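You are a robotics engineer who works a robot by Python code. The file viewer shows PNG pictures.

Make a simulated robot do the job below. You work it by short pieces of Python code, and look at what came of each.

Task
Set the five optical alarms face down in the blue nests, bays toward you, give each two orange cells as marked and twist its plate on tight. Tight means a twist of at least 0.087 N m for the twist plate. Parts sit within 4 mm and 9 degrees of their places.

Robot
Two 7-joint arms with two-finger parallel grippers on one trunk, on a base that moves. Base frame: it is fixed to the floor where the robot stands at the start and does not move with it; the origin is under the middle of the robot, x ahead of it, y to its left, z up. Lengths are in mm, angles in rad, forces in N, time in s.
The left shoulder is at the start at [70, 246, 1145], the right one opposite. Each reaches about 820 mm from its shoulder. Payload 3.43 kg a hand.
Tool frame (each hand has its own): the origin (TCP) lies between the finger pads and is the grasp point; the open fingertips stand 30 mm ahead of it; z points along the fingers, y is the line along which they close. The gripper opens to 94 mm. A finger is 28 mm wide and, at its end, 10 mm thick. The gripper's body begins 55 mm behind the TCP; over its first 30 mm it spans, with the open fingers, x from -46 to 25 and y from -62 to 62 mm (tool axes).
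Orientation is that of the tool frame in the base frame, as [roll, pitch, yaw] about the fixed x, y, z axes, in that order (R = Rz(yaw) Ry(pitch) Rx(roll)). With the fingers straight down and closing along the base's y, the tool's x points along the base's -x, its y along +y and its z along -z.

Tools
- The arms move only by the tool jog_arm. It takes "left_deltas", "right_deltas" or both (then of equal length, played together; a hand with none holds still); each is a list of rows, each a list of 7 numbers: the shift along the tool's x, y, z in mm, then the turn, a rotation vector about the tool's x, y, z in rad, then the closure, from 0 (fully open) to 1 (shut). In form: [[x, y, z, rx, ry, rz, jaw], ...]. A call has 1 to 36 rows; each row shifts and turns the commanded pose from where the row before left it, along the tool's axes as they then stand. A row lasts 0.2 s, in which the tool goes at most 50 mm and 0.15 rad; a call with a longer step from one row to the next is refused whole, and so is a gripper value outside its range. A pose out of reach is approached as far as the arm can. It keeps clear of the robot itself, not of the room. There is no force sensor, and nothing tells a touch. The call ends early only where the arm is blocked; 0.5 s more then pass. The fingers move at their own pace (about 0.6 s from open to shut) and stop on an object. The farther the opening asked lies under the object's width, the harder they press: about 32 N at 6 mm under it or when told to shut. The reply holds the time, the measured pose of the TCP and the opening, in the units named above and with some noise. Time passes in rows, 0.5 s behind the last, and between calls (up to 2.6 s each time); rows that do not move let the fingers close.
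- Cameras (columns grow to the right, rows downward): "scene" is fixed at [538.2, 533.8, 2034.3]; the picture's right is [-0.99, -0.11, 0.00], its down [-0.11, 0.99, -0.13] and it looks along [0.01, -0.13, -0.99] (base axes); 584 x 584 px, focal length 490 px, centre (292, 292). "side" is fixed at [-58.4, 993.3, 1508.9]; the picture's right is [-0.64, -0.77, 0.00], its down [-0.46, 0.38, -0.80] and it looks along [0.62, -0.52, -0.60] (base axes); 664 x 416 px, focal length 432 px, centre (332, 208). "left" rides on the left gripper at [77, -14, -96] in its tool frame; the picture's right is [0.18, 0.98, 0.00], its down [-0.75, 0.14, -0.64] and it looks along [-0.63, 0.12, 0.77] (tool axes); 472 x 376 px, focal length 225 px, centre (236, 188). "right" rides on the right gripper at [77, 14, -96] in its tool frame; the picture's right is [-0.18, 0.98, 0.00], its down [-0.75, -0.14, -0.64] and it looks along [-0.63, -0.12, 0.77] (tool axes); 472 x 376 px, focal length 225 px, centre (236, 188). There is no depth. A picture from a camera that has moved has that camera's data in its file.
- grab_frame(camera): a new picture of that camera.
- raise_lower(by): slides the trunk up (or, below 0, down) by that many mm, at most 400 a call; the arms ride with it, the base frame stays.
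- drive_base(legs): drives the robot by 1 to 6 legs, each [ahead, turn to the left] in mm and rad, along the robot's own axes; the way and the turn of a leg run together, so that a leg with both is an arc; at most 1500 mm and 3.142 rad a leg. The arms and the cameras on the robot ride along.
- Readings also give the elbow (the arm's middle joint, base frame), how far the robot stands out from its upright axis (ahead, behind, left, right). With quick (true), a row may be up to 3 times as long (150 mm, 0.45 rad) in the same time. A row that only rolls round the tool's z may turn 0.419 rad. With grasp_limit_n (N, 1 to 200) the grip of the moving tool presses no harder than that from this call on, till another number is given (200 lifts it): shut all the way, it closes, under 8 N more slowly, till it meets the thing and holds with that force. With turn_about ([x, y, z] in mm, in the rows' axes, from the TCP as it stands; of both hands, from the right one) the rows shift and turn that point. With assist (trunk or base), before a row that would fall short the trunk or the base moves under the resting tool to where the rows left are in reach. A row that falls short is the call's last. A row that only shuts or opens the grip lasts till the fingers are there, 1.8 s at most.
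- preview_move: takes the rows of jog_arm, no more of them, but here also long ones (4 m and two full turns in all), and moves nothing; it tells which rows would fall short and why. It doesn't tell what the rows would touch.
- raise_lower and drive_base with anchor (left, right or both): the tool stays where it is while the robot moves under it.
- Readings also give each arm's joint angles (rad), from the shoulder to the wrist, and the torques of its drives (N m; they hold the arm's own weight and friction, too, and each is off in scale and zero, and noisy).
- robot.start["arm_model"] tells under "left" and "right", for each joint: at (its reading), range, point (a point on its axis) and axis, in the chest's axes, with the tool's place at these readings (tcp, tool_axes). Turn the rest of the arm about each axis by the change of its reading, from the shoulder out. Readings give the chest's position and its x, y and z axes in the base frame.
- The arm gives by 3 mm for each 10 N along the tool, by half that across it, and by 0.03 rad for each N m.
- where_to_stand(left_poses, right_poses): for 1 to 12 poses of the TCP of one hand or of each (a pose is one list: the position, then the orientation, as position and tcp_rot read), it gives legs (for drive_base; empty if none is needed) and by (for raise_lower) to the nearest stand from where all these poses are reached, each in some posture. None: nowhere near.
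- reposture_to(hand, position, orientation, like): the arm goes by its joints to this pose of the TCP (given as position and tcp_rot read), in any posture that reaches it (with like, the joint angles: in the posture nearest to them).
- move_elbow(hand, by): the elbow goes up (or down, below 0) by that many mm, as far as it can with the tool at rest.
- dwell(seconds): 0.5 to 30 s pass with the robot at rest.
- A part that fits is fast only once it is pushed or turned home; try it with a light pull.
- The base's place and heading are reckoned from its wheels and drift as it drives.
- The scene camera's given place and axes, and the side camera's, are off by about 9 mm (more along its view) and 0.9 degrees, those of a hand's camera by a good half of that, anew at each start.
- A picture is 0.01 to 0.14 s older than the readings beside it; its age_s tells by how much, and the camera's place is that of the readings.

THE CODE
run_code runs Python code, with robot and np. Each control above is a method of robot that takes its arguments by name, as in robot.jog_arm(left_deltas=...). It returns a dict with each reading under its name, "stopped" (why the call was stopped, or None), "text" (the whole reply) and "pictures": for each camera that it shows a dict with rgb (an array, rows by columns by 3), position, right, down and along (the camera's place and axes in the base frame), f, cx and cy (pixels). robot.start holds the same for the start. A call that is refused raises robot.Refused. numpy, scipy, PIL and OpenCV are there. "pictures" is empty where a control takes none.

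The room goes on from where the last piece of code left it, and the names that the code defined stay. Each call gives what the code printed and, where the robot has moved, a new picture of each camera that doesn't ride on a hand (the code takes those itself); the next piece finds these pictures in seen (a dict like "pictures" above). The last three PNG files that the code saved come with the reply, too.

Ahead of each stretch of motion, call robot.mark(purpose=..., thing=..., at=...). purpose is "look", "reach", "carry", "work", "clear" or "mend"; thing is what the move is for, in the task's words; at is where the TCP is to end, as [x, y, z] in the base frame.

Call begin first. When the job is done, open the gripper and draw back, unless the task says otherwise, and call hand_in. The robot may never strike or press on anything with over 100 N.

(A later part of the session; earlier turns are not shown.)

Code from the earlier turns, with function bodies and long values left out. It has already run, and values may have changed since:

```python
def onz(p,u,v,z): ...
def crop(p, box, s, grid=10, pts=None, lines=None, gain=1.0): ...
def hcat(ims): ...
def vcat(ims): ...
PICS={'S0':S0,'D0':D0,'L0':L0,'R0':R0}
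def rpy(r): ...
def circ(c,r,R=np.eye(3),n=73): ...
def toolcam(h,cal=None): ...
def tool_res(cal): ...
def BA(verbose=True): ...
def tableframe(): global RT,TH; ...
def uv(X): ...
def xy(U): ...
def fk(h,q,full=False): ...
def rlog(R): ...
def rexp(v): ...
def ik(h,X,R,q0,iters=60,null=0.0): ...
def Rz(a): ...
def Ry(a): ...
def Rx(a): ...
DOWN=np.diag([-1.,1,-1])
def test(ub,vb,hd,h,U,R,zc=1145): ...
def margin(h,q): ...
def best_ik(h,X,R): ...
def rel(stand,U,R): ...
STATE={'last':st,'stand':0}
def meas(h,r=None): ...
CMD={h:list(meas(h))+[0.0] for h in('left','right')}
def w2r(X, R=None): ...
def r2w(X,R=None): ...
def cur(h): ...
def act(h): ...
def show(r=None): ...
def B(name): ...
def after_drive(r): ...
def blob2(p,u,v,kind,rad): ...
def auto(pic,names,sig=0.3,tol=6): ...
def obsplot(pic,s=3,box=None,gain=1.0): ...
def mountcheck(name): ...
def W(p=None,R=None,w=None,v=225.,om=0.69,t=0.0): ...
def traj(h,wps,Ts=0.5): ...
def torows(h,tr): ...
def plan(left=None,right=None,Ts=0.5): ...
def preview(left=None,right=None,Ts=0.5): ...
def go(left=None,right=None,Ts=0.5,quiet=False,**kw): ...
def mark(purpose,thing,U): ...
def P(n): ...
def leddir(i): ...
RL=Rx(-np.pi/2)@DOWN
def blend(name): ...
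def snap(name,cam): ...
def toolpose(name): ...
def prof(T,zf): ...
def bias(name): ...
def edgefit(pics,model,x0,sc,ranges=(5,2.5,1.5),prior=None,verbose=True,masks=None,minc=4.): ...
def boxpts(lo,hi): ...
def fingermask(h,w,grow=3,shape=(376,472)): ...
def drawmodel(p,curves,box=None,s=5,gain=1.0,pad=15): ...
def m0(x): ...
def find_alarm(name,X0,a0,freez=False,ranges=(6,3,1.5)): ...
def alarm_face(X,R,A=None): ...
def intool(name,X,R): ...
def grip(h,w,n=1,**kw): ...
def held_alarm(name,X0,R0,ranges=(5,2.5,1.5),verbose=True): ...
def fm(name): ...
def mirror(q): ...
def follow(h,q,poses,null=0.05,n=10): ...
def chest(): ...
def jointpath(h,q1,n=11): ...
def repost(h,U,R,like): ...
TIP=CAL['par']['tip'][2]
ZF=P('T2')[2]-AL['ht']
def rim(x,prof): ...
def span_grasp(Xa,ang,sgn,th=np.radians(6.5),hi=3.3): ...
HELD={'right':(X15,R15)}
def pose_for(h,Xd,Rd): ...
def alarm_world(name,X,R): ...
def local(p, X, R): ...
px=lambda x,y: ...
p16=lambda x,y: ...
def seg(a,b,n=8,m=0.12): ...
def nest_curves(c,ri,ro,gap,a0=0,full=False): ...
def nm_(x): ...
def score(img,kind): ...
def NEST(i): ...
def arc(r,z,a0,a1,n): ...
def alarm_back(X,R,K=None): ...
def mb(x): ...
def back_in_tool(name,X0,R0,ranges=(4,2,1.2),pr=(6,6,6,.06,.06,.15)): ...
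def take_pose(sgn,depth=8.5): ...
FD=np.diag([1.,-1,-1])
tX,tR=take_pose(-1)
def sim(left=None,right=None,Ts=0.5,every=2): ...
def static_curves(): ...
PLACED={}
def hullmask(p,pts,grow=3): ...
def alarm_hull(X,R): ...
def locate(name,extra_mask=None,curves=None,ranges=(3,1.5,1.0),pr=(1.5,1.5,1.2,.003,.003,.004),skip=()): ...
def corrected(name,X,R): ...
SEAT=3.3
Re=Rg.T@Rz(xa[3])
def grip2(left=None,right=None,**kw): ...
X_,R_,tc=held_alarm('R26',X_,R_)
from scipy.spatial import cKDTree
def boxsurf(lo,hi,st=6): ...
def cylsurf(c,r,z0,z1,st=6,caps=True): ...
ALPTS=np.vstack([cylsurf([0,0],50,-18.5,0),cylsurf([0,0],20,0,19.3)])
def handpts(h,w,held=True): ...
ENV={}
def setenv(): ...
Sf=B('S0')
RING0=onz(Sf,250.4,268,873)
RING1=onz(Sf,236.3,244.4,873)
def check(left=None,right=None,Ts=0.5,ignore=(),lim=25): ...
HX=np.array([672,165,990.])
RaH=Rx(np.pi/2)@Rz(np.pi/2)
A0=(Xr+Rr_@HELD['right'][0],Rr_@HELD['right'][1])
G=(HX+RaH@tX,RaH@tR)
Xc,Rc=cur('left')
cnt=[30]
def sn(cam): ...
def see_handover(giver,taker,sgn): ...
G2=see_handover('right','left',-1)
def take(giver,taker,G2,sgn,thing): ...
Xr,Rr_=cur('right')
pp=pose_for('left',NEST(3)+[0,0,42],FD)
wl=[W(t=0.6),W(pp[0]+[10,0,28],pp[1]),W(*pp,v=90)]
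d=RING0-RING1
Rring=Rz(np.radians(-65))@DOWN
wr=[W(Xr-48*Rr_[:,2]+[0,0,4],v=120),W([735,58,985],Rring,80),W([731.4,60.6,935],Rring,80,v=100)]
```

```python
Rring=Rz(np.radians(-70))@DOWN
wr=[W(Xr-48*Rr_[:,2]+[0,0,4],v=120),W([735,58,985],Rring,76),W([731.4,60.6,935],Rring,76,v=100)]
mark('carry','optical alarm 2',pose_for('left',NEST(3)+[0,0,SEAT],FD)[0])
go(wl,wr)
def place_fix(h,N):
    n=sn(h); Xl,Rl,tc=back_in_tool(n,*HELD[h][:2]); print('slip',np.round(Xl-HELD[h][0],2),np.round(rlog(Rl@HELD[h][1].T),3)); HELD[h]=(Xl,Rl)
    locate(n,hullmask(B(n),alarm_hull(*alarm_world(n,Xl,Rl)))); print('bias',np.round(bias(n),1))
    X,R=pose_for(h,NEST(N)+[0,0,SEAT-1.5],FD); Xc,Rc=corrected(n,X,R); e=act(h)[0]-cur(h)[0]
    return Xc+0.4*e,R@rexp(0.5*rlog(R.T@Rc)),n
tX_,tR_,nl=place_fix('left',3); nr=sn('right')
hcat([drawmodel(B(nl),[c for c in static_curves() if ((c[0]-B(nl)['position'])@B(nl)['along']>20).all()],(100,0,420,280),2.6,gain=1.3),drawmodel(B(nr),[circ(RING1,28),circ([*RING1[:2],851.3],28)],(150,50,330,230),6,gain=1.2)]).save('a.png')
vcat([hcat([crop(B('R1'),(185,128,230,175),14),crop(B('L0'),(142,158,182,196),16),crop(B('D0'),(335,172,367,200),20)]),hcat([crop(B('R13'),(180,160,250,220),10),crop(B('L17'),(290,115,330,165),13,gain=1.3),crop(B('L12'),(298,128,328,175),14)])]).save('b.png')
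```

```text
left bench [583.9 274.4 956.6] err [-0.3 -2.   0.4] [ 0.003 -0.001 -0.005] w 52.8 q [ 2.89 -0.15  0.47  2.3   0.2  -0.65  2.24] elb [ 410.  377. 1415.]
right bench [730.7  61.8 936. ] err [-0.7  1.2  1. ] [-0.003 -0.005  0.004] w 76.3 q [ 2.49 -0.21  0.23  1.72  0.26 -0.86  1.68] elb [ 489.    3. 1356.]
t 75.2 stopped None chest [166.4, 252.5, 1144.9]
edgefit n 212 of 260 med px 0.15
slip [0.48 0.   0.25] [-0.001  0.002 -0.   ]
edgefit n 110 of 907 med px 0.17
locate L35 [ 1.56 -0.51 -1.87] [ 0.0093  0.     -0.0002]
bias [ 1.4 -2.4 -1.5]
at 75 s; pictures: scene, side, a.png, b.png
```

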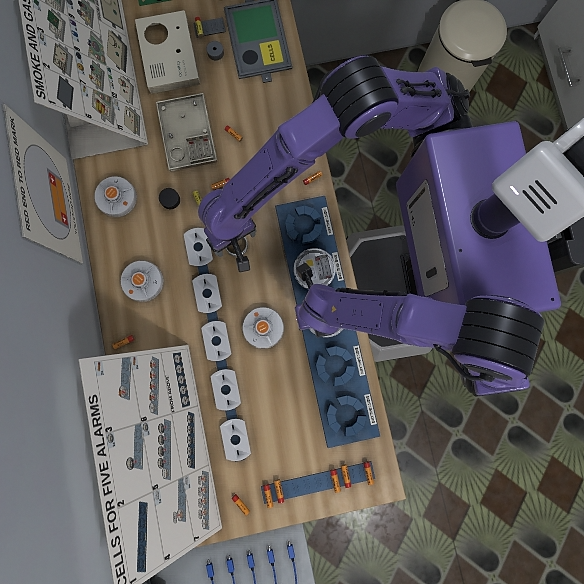

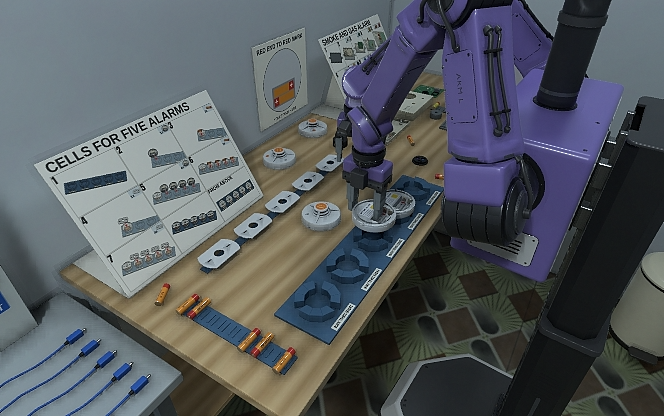

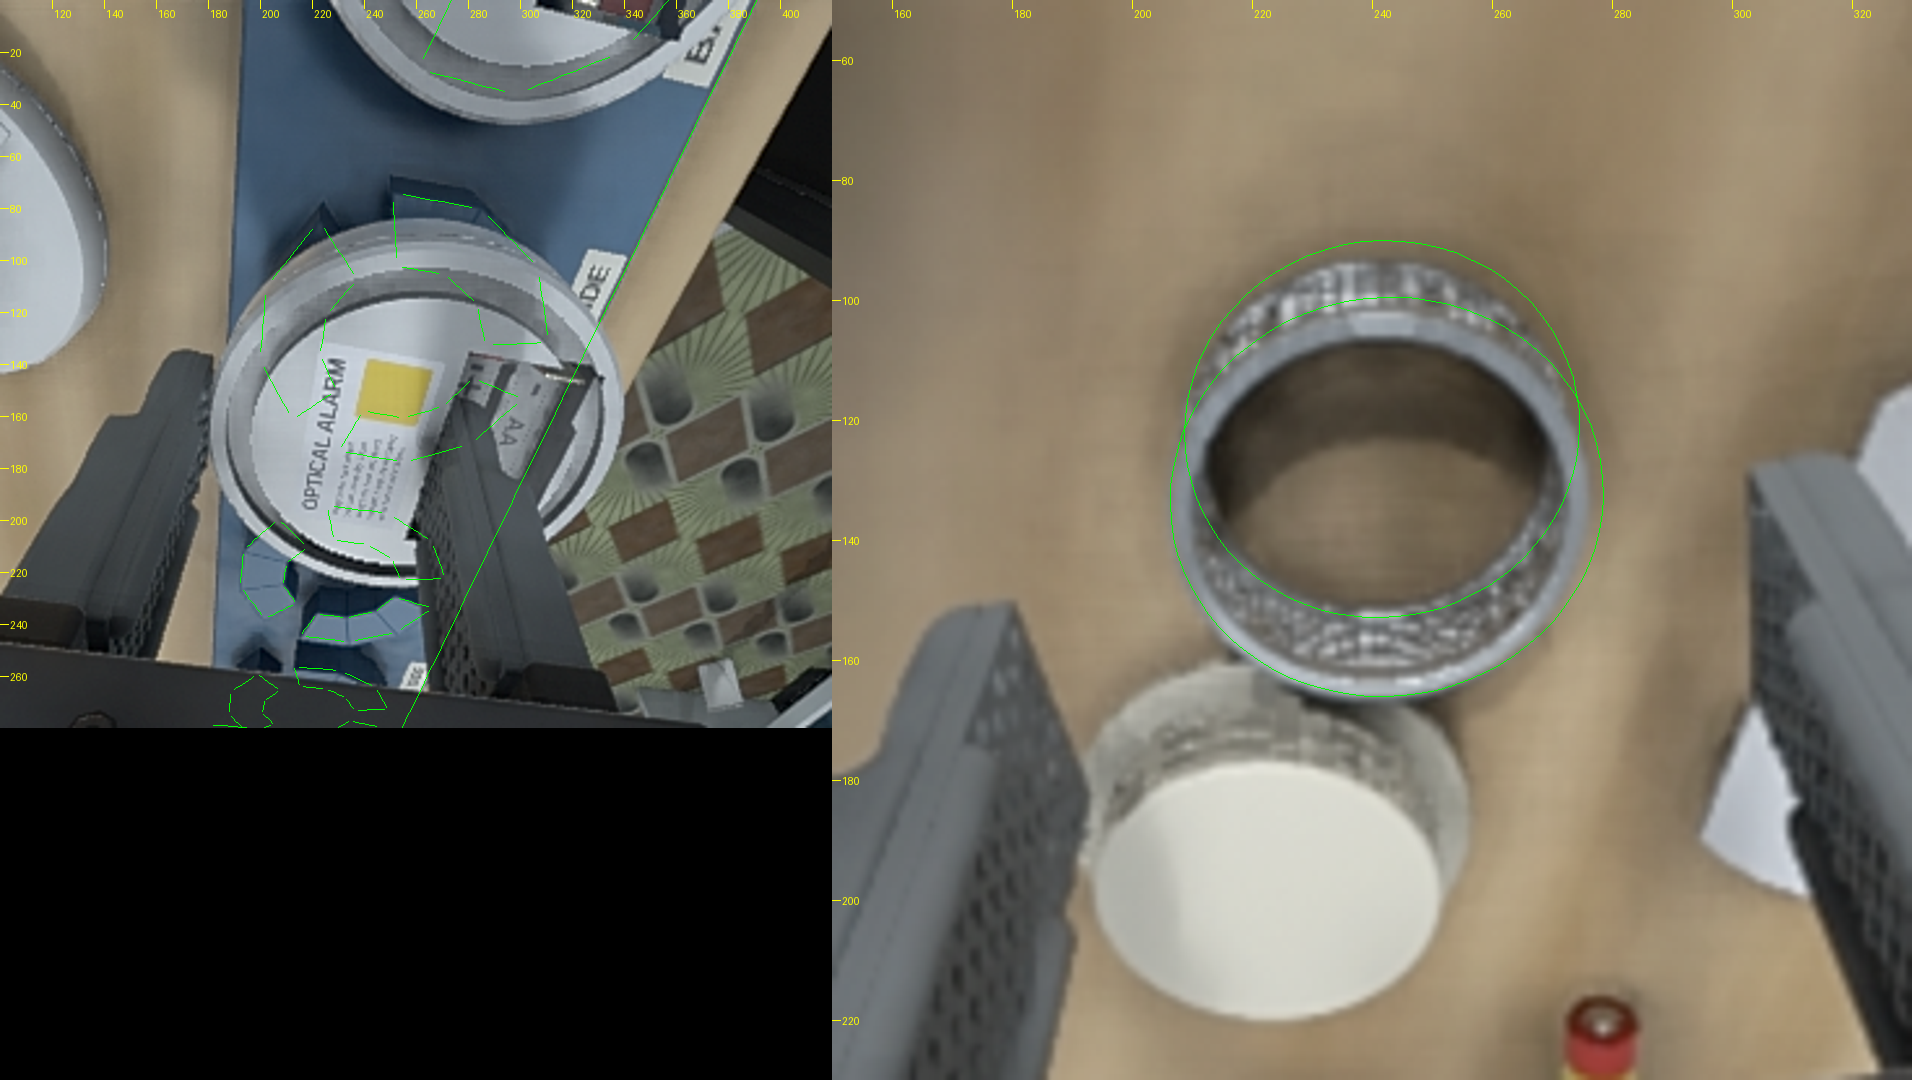

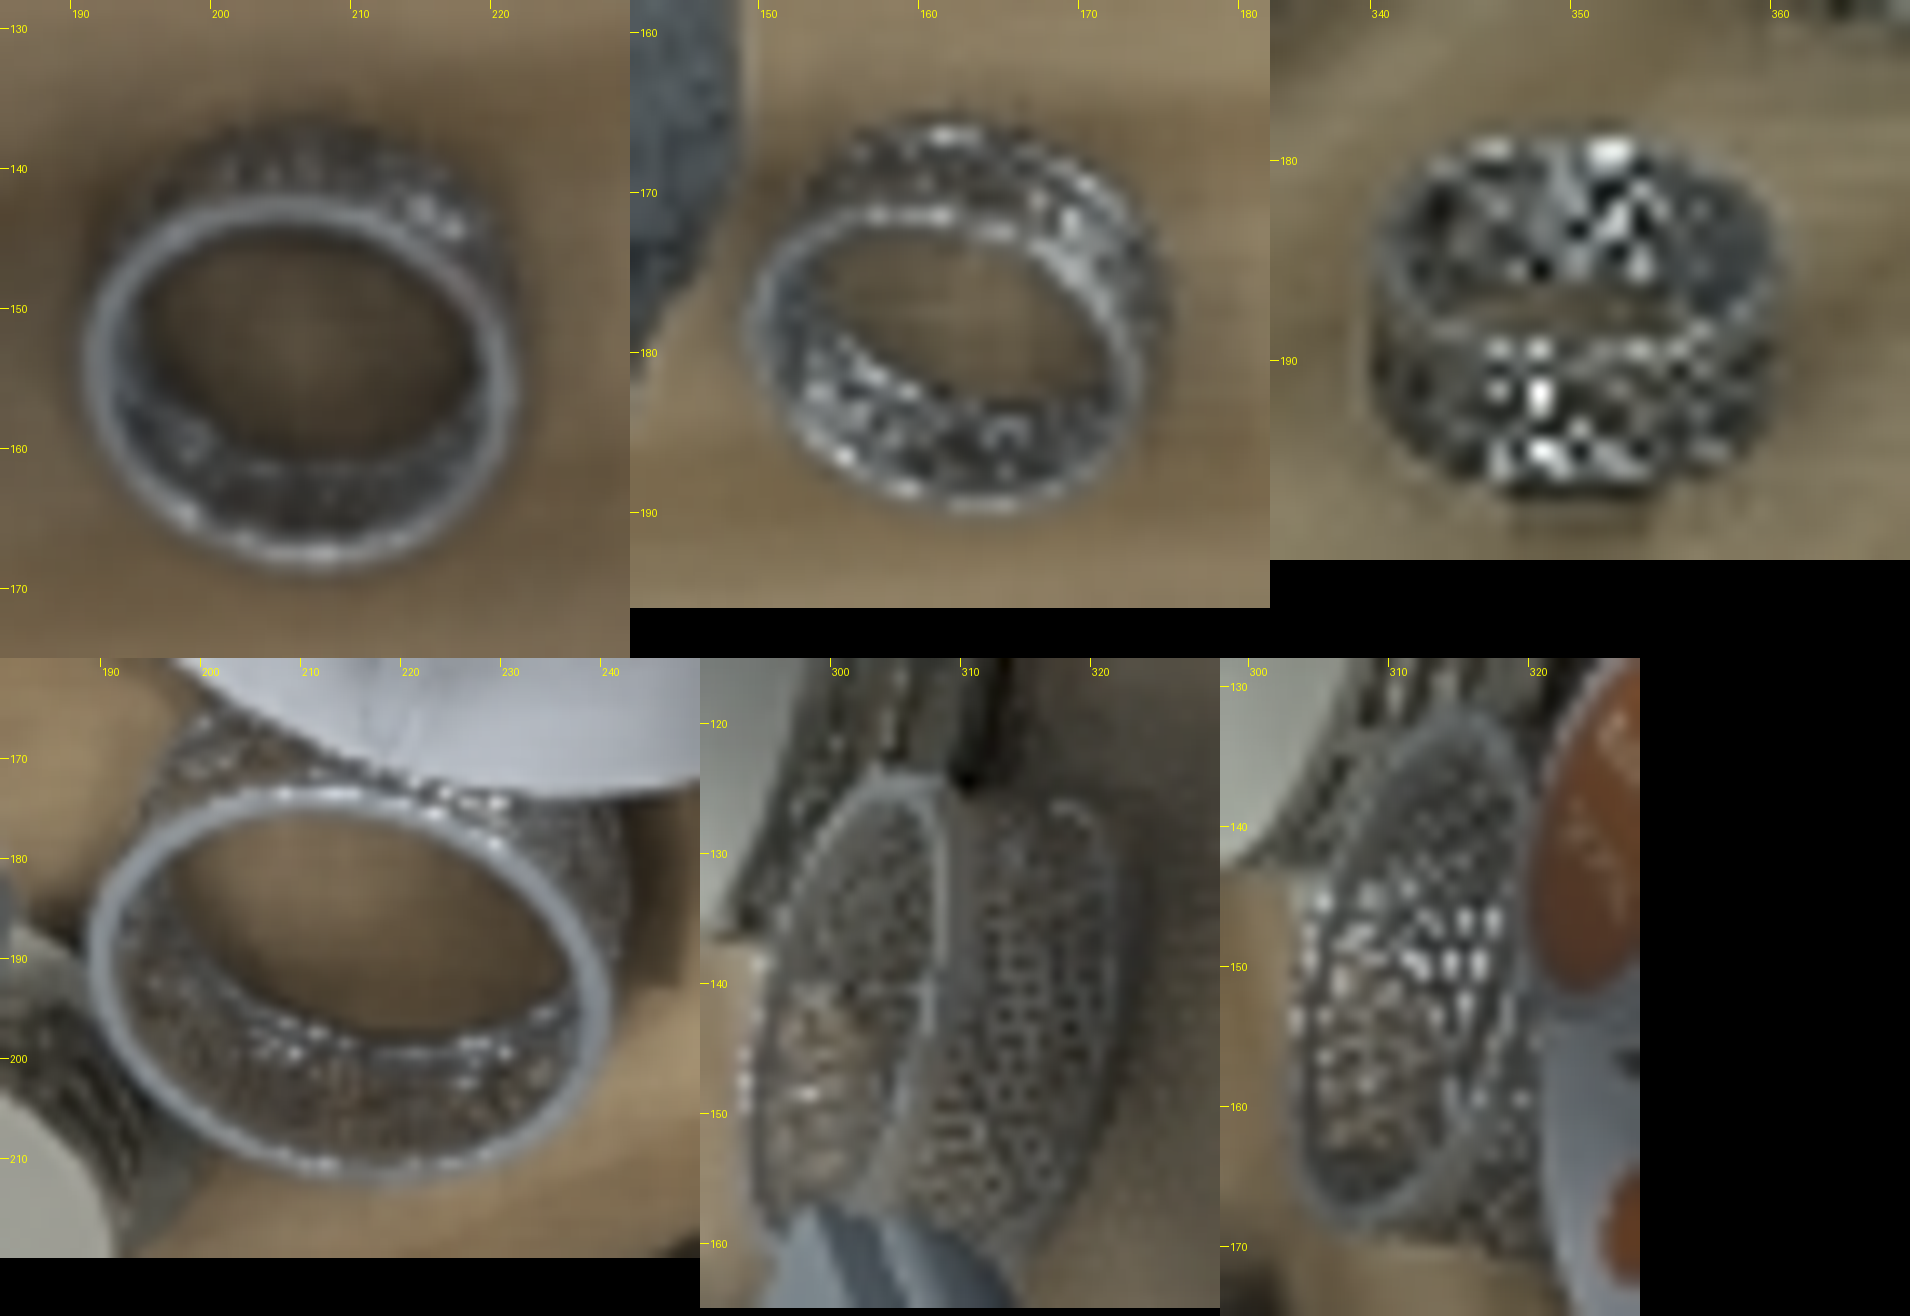

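```python
p=B(nr); x=edgefit([p],lambda x:[(circ(x[:3],x[3]),'white',0),(circ(x[:3],x[3]-2.6),'white',0)],[730.7,59.3,875,26.7],[1,1,1,1],prior=np.array([3,3,.7,2]),ranges=(2,1.2)); print(x)
rg_=np.array([x[0],x[1],858+TIP])-0.6*bias(nr)
go(left=[W(tX_+[0,0,22],tR_,v=70),W(tX_+[0,0,8],v=55),W(tX_,v=25)],right=[W(rg_+[0,0,28],w=70,v=70),W(rg_,w=68,v=60)],Ts=0.3)
def seated(h,N):
    n=sn(h); X2,R2,tc=back_in_tool(n,*HELD[h][:2]); locate(n,hullmask(B(n),alarm_hull(*alarm_world(n,X2,R2)))); Aw=alarm_world(n,X2,R2); d=Aw[0]-NEST(N)
    print('on nest',N,np.round(d,1),np.round(rlog(Aw[1]@FD.T),3),'slip',np.round(X2-HELD[h][0],2)); return d,n
d,nl=seated('left',3); assert d[2]<5 and np.hypot(*d[:2])<2.5
mark('mend','mesh ring',rg_)
grip2(left=64,right=2*x[3]-3.2); HELD['left']=None; PLACED[3]=(NEST(3)+[0,0,SEAT],FD); setenv()
nr=sn('right'); crop(B(nr),(130,60,350,240),5,20).save('a.png')
```

```text
edgefit n 143 of 146 med px 0.16
[730.35775159  60.4657131  875.07920822  26.69164752]
left bench [581.9 278.1 919.4] err [-0.8 -0.3  1.5] [0.001 0.004 0.   ] w 52.8 q [ 2.79 -0.2   0.45  2.3   0.17 -0.51  2.19] elb [ 438.  363. 1398.]
right bench [732.2  60.5 886.5] err [ 1.3  0.9 -0.3] [-0.002 -0.003  0.004] w 68.1 q [ 2.37 -0.24  0.2   1.7   0.23 -0.75  1.64] elb [ 511.    5. 1326.]
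t 77.1 stopped None chest [166.5, 252.3, 1144.9]
edgefit n 211 of 260 med px 0.15
edgefit n 83 of 822 med px 0.23
locate L37 [ 0.25  1.33 -1.76] [ 0.0005  0.0002 -0.0006]
on nest 3 [-1.1  2.   3.2] [-0.004  0.004  0.003] slip [-0.02  0.    0.03]
left bench [582.  278.2 919.2] err [-0.6 -0.2  1.3] [0.001 0.004 0.   ] w 64.0 q [ 2.79 -0.2   0.45  2.3   0.17 -0.51  2.19] elb [ 438.  363. 1398.]
right bench [732.3  60.4 886.3] err [ 1.4  0.9 -0.5] [-0.002 -0.003  0.004] w 53.8 q [ 2.37 -0.24  0.2   1.7   0.23 -0.75  1.64] elb [ 514.    9. 1324.]
t 77.9 stopped None chest [166.5, 252.4, 1144.9]
at 78 s; pictures: scene, side, a.png
```

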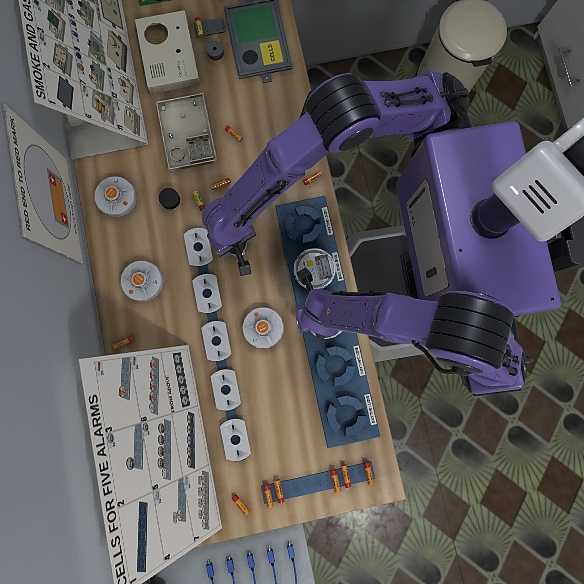

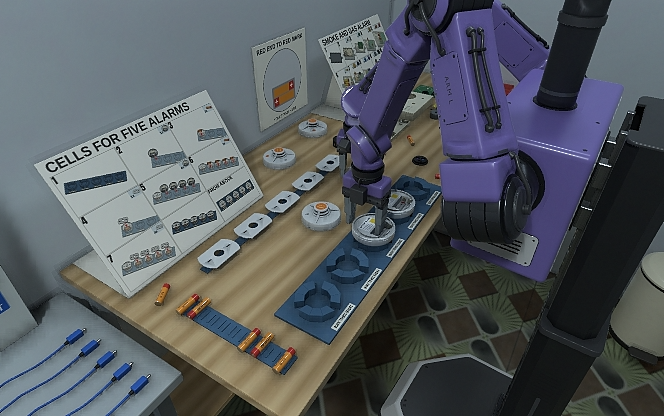

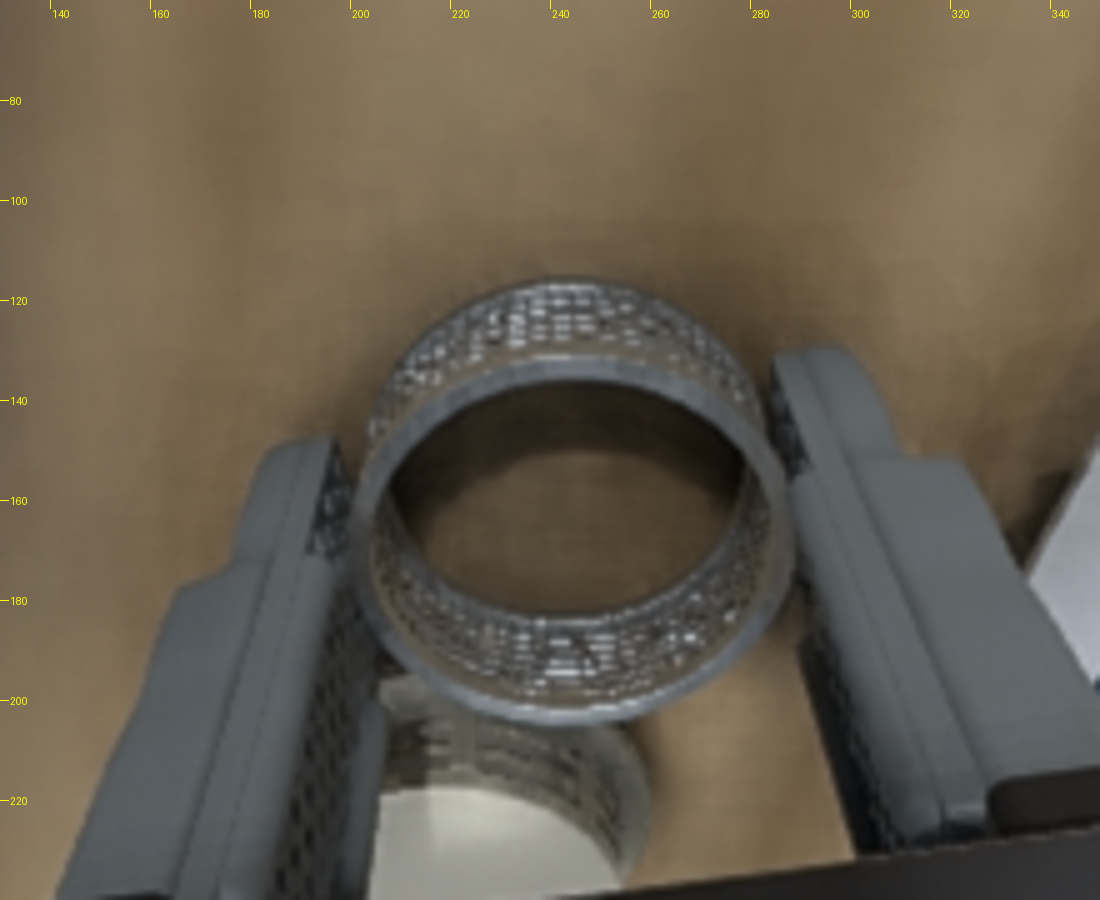

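```python
Xr,Rr_=cur('right'); Xc,Rc=cur('left'); d=np.r_[(RING0-RING1)[:2],0]
ENV.pop('ring')
X2_=np.r_[P('T2')[:2],ZF]; g2,Rg2=span_grasp(X2_,leddir(2)+np.pi,1,hi=3.3)
wr=[W(Xr+[0,2,9],v=40),W(Xr+d+[0,0,9],v=110),W(Xr+d+[0,0,0.3],v=30)]
wl=[W(Xc+[0,0,32],v=90),W([640,345,985],Rg2,88)]
check(wl,wr); preview(wl,wr)
mark('mend','mesh ring',Xr+d)
go(wl,wr,Ts=0.4)
grip2(right=70)
ENV['ring']=cylsurf(RING0,27,851,875,caps=False)
HX=np.array([672,205,990.]); RaH=Rx(-np.pi/2)@Rz(-np.pi/2); tX,tR=take_pose(1); G=(HX+RaH@tX,RaH@tR); print(G)
Xr,Rr_=cur('right')
wr=[W(Xr+[0,0,38],v=110),W([672,85,1012],G[1],65)]
wl=[W(t=0.8),W(g2+[-10,15,65],v=120),W(g2+[0,0,48],v=100)]
check(wl,wr); preview(wl,wr)
```

```text
rows 14 
  l-nest3: 0:16 
  l-placed3: 0:2 1:5 2:17 
  r-table: 0:7 1:10 2:13 3:15 4:14 5:13 6:10 7:7 8:6 9:6 10:6 11:6 12:6 13:6 
  r-plate5: 0:23 1:25 
  r-cap: 0:12 1:15 2:25
14 rows: every row is in reach
left bench [641.2 345.5 985.3] err [1.2 0.5 0.3] [-0.002  0.002 -0.   ] w 88.1 q [ 2.8   0.39  0.34  2.24 -0.38 -0.82  1.2 ] elb [ 436.  534. 1394.]
right bench [710.8 124.5 886.7] err [ 1.6  1.9 -0.4] [-0.002 -0.003  0.004] w 53.8 q [ 2.37 -0.25  0.38  1.7   0.04 -0.76  1.93] elb [ 511.   18. 1324.]
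t 81.4 stopped None chest [166.5, 252.7, 1145.2]
left bench [641.1 345.2 985.3] err [1.1 0.2 0.3] [-0.001  0.002 -0.   ] w 88.1 q [ 2.8   0.39  0.34  2.24 -0.38 -0.82  1.2 ] elb [ 436.  534. 1394.]
right bench [710.4 121.5 885.5] err [ 1.2 -1.1 -1.6] [ 0.    -0.001  0.005] w 70.0 q [ 2.37 -0.25  0.38  1.7   0.04 -0.76  1.93] elb [ 511.   16. 1326.]
t 82.0 stopped None chest [166.5, 252.5, 1145.2]
(array([ 672.        ,  165.84393868, 1012.4335205 ]), array([[-1.,  0.,  0.],
       [-0., -0.,  1.],
       [ 0.,  1.,  0.]]))
rows 19 
  r-table: 0:10 1:22 
  r-ring: 0:7 1:7 2:16 3:24
19 rows: every row is in reach
at 82 s; pictures: scene, side
```

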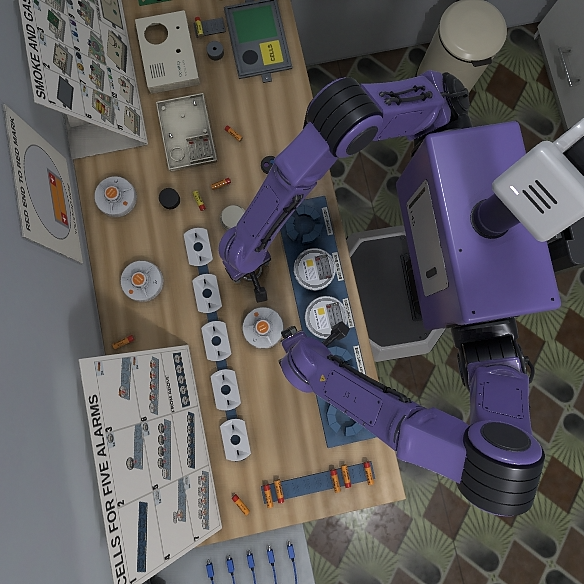

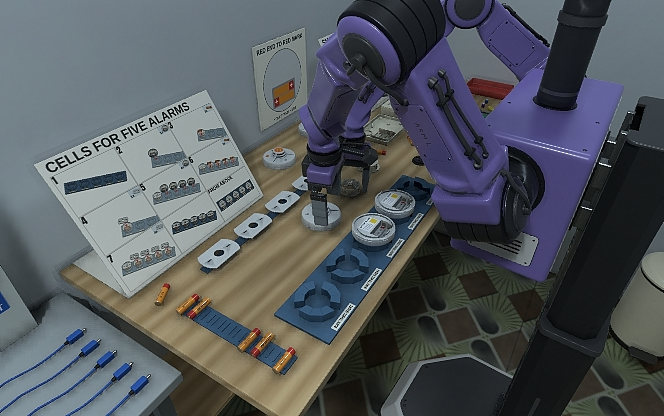

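```python
mark('reach','optical alarm 3',g2)
go(wl,wr)
def pick_alarm(h,Xa,la,off,sgn,thing):
    n=sn(h); xa=find_alarm(n,Xa,la); print('found',np.round(xa[:3]-Xa,1),round(xa[3]-la,3),'bias',np.round(bias(n),1))
    g,Rg=span_grasp(xa[:3],xa[3]+off,sgn,hi=3.3); gc,Rgc=corrected(n,g,Rg); gc=gc+0.4*(act(h)[0]-cur(h)[0])*[1,1,0]
    mark('reach',thing,gc)
    go(**{h:[W(gc+[0,0,16],Rg,v=90),W(gc,Rg,85,v=50)]},Ts=0.3,quiet=True)
    n=sn(h); Xe=Rg.T@(xa[:3]-g); Re=Rg.T@Rz(xa[3]); X_,R_,tc=held_alarm(n,Xe,Re,pr=.01); print('before closing off by',np.round(X_-Xe,2))
    assert np.linalg.norm((X_-Xe)[:2])<4 and (X_-Xe)[2]<2.2
    r=grip(h,60); n=sn(h); X_,R_,tc=held_alarm(n,X_,R_,pr=.01); print('held',np.round(X_,2),np.round(rlog(R_@Re.T),3)); HELD[h]=(X_,R_)
    drawmodel(tc,alarm_face(X_,R_),(120,50,360,250),4,gain=1.3).save('a.png')
    assert 70.3<r[h+'_grip_width']<74
def held_alarm(name,X0,R0,ranges=(3,2,1.2),verbose=True,pr=.02):
    h=PICS[name]['cam']; tc=dict(toolcam(h)); tc['rgb']=PICS[name]['rgb']
    x=edgefit([tc],lambda x:alarm_face(x[:3],rexp(x[3:])@R0),[*X0,0,0,0],[1,1,1,.02,.02,.02],masks=[fm(name)],ranges=ranges,prior=np.array([5,5,5,pr,pr,pr]),verbose=verbose)
    return x[:3],rexp(x[3:])@R0,tc
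pick_alarm('left',X2_,leddir(2),np.pi,1,'optical alarm 3')
ENV.pop('alarm2')
Xc,Rc=cur('left'); A0=(Xc+Rc@HELD['left'][0],Rc@HELD['left'][1])
wl=[W(*pose_for('left',A0[0]+[0,0,25],A0[1]),v=55),W(*pose_for('left',A0[0]+[-8,-8,62],Rz(-np.pi/2)),v=100,om=.55),W(*pose_for('left',HX,RaH),om=.52)]
wr=[W(t=2.2),W(G[0]-28*G[1][:,2],v=45)]
check(wl,wr); preview(wl,wr)
```

```text
left bench [704.  281.7 947.2] err [-0.9 -0.7  1.6] [-0.001  0.002 -0.   ] w 88.1 q [ 2.49  0.22  0.47  1.93 -0.36 -0.79  1.24] elb [ 514.  474. 1358.]
right bench [ 671.9   84.1 1012.1] err [-0.1 -0.9  0.1] [ 0.001 -0.001 -0.002] w 65.2 q [ 1.33  1.13  1.46  1.93  0.3  -0.96 -0.12] elb [ 424. -314. 1106.]
t 86.4 stopped None chest [166.4, 252.3, 1145.2]
edgefit n 210 of 210 med px 0.16
found [0.4 1.1 0. ] -0.022 bias [-0.2 -0.9  1.3]
edgefit n 163 of 210 med px 0.19
before closing off by [-0.29  0.19 -0.3 ]
left bench [704.1 283.3 898.4] err [-1.3 -0.8  2.2] [-0.008 -0.001 -0.005] w 71.3 q [ 2.38  0.17  0.44  1.91 -0.43 -0.66  1.18] elb [ 535.  462. 1334.]
right bench [ 671.5   84.2 1012. ] err [-0.5 -0.8 -0. ] [-0.001 -0.001 -0.002] w 65.2 q [ 1.33  1.13  1.46  1.93  0.3  -0.95 -0.12] elb [ 424. -314. 1106.]
t 88.3 stopped None chest [166.0, 252.2, 1145.3]
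edgefit n 152 of 210 med px 0.19
held [ -0.28 -12.65  30.64] [-0.018  0.003 -0.   ]
rows 23 
  l-table: 0:-1 1:5 2:16 
  hands: 14:40 15:35 16:31 17:27 18:23 19:20 20:18 21:19 22:19
23 rows: every row is in reach
at 88 s; pictures: scene, side, a.png
```

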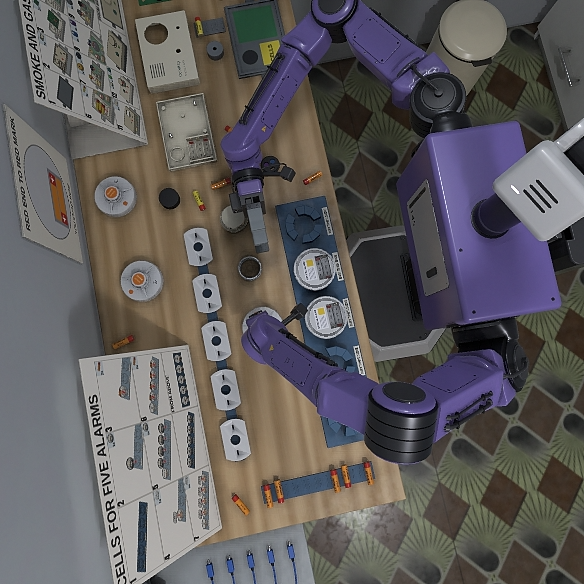

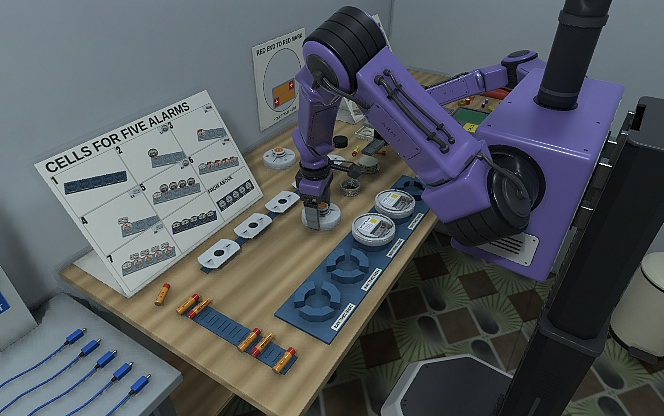

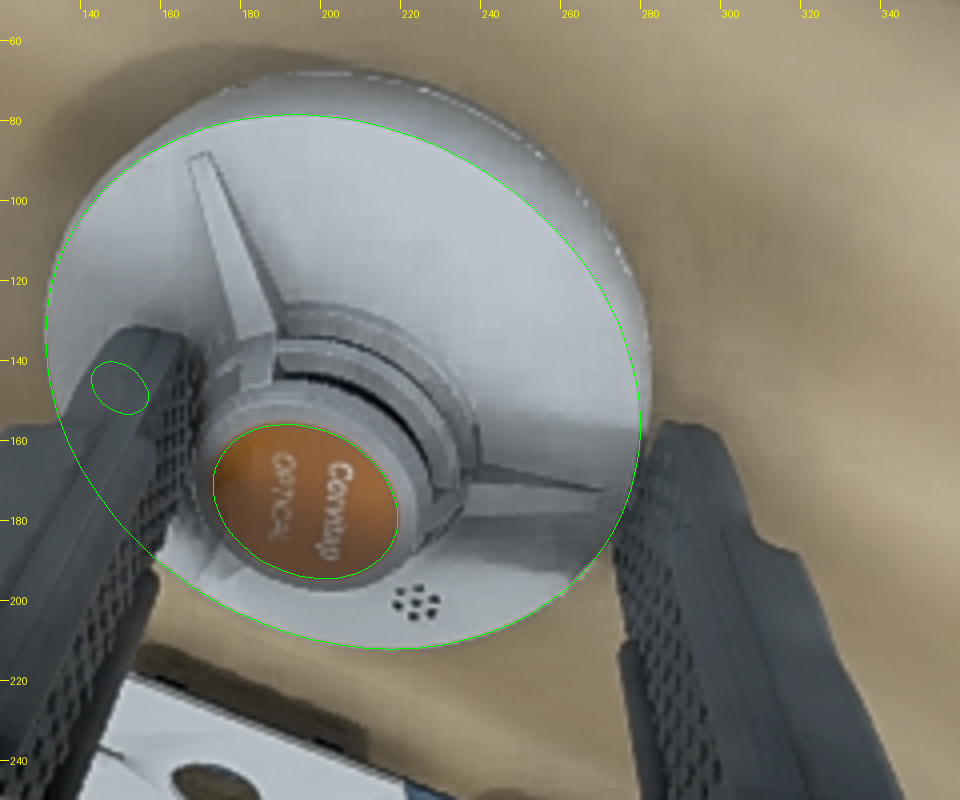

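```python
wr=[W(t=2.9),W(G[0]-28*G[1][:,2],v=50)]
mark('carry','optical alarm 3',pose_for('left',HX,RaH)[0])
go(wl,wr)
assert STATE['last']['left_grip_width']>70.3
G2=see_handover('left','right',1); print(G2[0]-G[0],rlog(G2[1]@G[1].T))
```

```text
left bench [672.3 232.1 974.7] err [ 0.7 -1.6  1.3] [-0.     0.003 -0.001] w 71.3 q [ 1.18  1.06  1.45  1.93  0.52 -0.86 -0.5 ] elb [ 481.  668. 1077.]
right bench [ 672.9  138.  1011.6] err [ 0.9  0.2 -0.8] [-0.001 -0.001 -0.002] w 65.2 q [ 1.31  1.01  1.48  1.95  0.25 -0.79 -0.16] elb [ 455. -293. 1095.]
t 93.4 stopped None chest [167.9, 251.0, 1143.0]
edgefit n 148 of 210 med px 0.18
slip in giver [ 0.1  -0.13  0.03] [ 0.008 -0.006  0.   ]
edgefit n 249 of 260 med px 0.12
taker sees [1.49 0.55 0.22] [0.004 0.002 0.015]
[ 0.03952515 -1.863213    1.79916071] [-0.00095628  0.01783633  0.00267181]
at 93 s; pictures: scene, side, a.png
```

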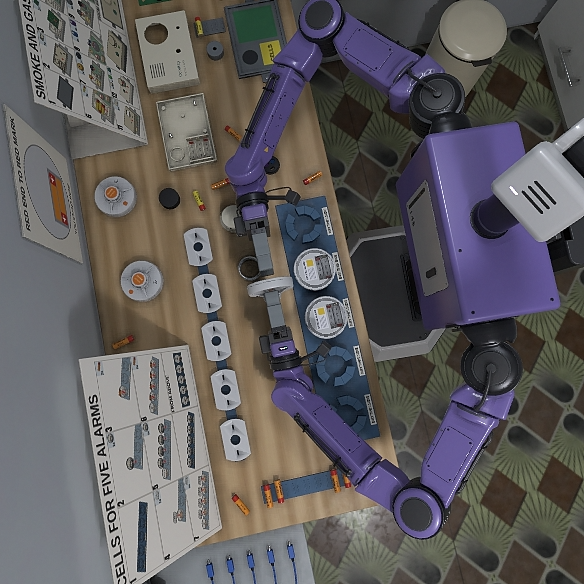

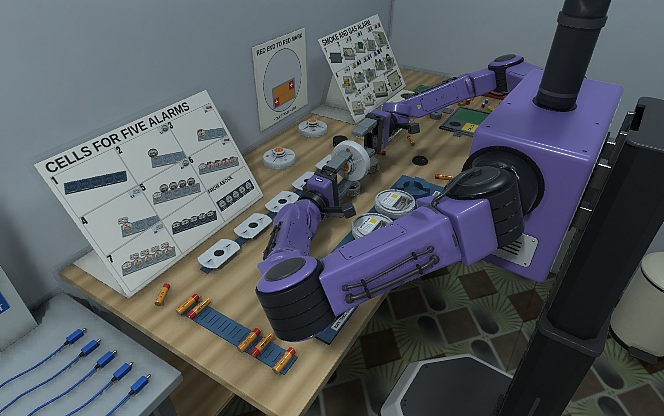

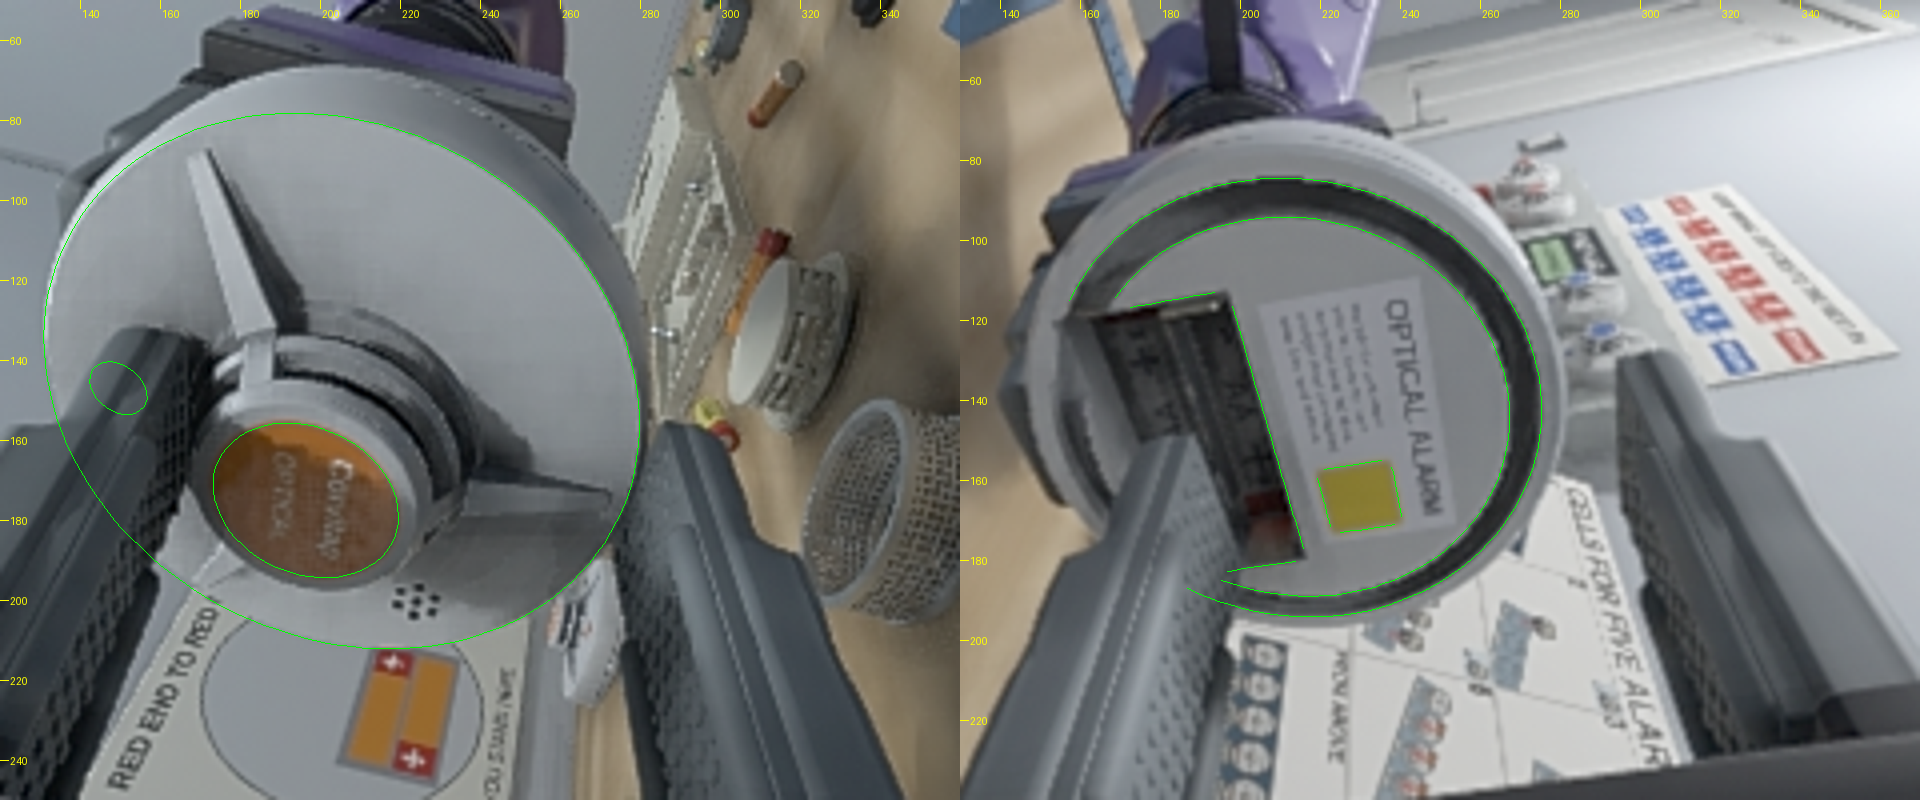

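```python
take('left','right',G2,1,'optical alarm 3')
Xc,Rc=cur('left')
pp=pose_for('right',NEST(5)+[0,0,42],FD)
wr=[W(t=0.6),W(pp[0]+[10,0,30],pp[1]),W(*pp,v=90)]
wl=[W(Xc-50*Rc[:,2],v=120),W([660,320,1010],RL,65,v=100)]
check(wl,wr); preview(wl,wr)
```

```text
edgefit n 225 of 260 med px 0.14
before closing off by [ 1.56 -0.91  0.74] [ 0.002 -0.008  0.001]
left bench [671.9 231.9 975.1] err [ 0.3 -1.8  1.7] [-0.002 -0.    -0.004] w 71.3 q [ 1.18  1.06  1.45  1.93  0.53 -0.87 -0.5 ] elb [ 481.  668. 1077.]
right bench [ 673.4  163.3 1012.5] err [ 1.  -0.7 -1.4] [-0.001 -0.004  0.004] w 52.8 q [ 1.32  0.94  1.48  1.94  0.25 -0.73 -0.17] elb [ 469. -280. 1094.]
t 95.7 stopped None chest [167.8, 250.9, 1143.0]
left bench [672.2 232.1 974.7] err [ 0.5 -1.7  1.3] [-0.002  0.002 -0.004] w 90.8 q [ 1.18  1.06  1.45  1.93  0.53 -0.87 -0.5 ] elb [ 481.  668. 1077.]
right bench [ 672.8  162.9 1014.7] err [ 0.4 -1.2  0.8] [-0.    -0.004  0.004] w 52.8 q [ 1.32  0.94  1.48  1.94  0.25 -0.73 -0.17] elb [ 469. -280. 1094.]
t 96.3 stopped None chest [167.9, 250.9, 1143.0]
edgefit n 212 of 260 med px 0.13
held [  1.18 -21.9   39.46] [ 0.004 -0.006  0.002]
rows 23 
  hands: 0:9 1:9 2:24 
  r-nest5: 22:23
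23 rows: every row is in reach
at 96 s; pictures: scene, side, a.png
```

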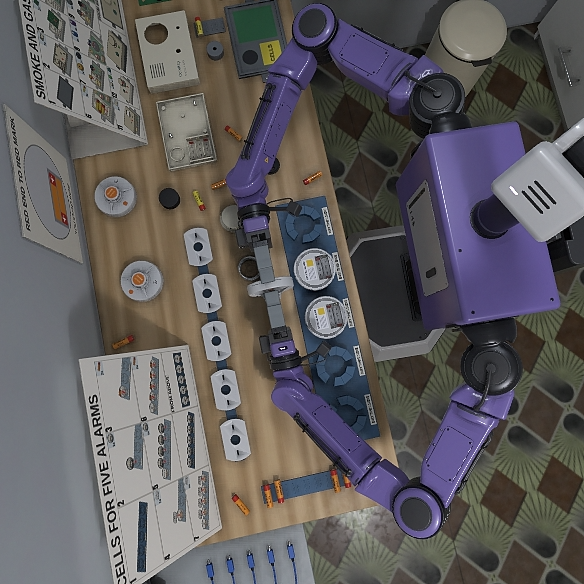

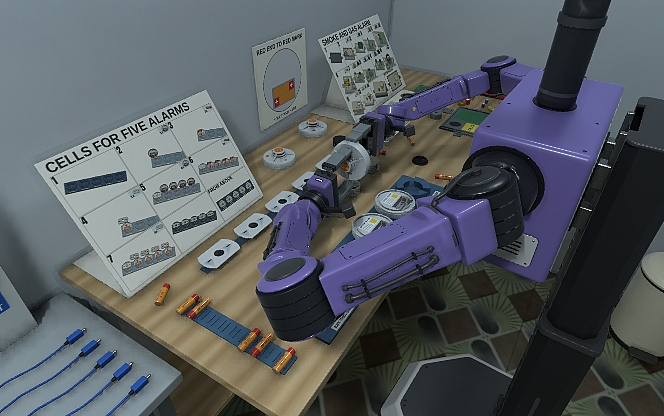

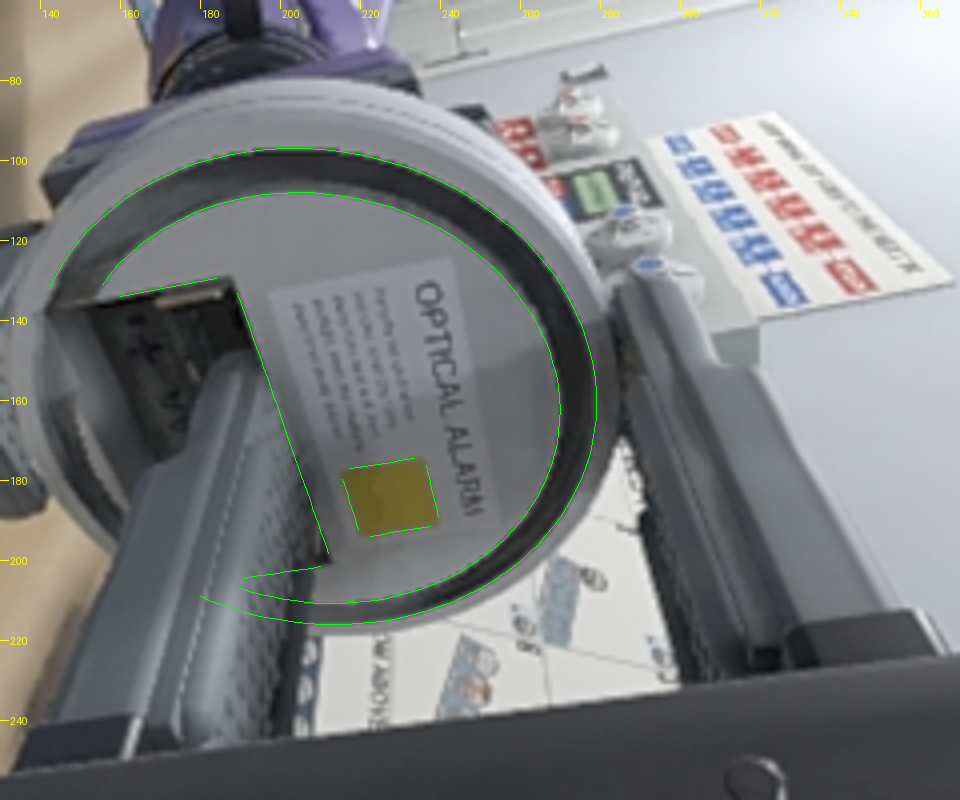

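```python
wl=[W(Xc-50*Rc[:,2],v=120),W([668,300,1012],RL,65,v=100)]
mark('carry','optical alarm 3',pose_for('right',NEST(5)+[0,0,SEAT],FD)[0])
go(wl,wr)
tX_,tR_,nr=place_fix('right',5)
drawmodel(B(nr),[c for c in static_curves() if ((c[0]-B(nr)['position'])@B(nr)['along']>20).all()],(40,0,440,280),4,gain=1.3).save('a.png')
print(tX_-pose_for('right',NEST(5)+[0,0,SEAT-1.5],FD)[0])
```

```text
left bench [ 668.6  298.8 1013. ] err [ 0.6 -1.2  1. ] [ 0.     0.003 -0.002] w 64.8 q [ 1.34  1.3   1.43  2.04  0.32 -0.93 -0.17] elb [ 432.  705. 1117.]
right bench [583.   44.2 957.2] err [-1.1 -0.1  0.4] [ 0.004 -0.003  0.005] w 52.8 q [ 2.9  -0.1   0.36  2.32  0.19 -0.63  2.03] elb [ 388.  -19. 1418.]
t 101.3 stopped None chest [167.5, 251.7, 1146.4]
edgefit n 214 of 260 med px 0.12
slip [0.38 0.07 0.16] [-0.     0.003 -0.   ]
edgefit n 40 of 545 med px 0.06
locate R46 [ 1.    0.8  -0.84] [ 0.     -0.0001  0.    ]
bias [ 0.7  0.4 -0.5]
[-1.11236856 -0.40194054  0.63758412]
at 101 s; pictures: scene, side, a.png
```

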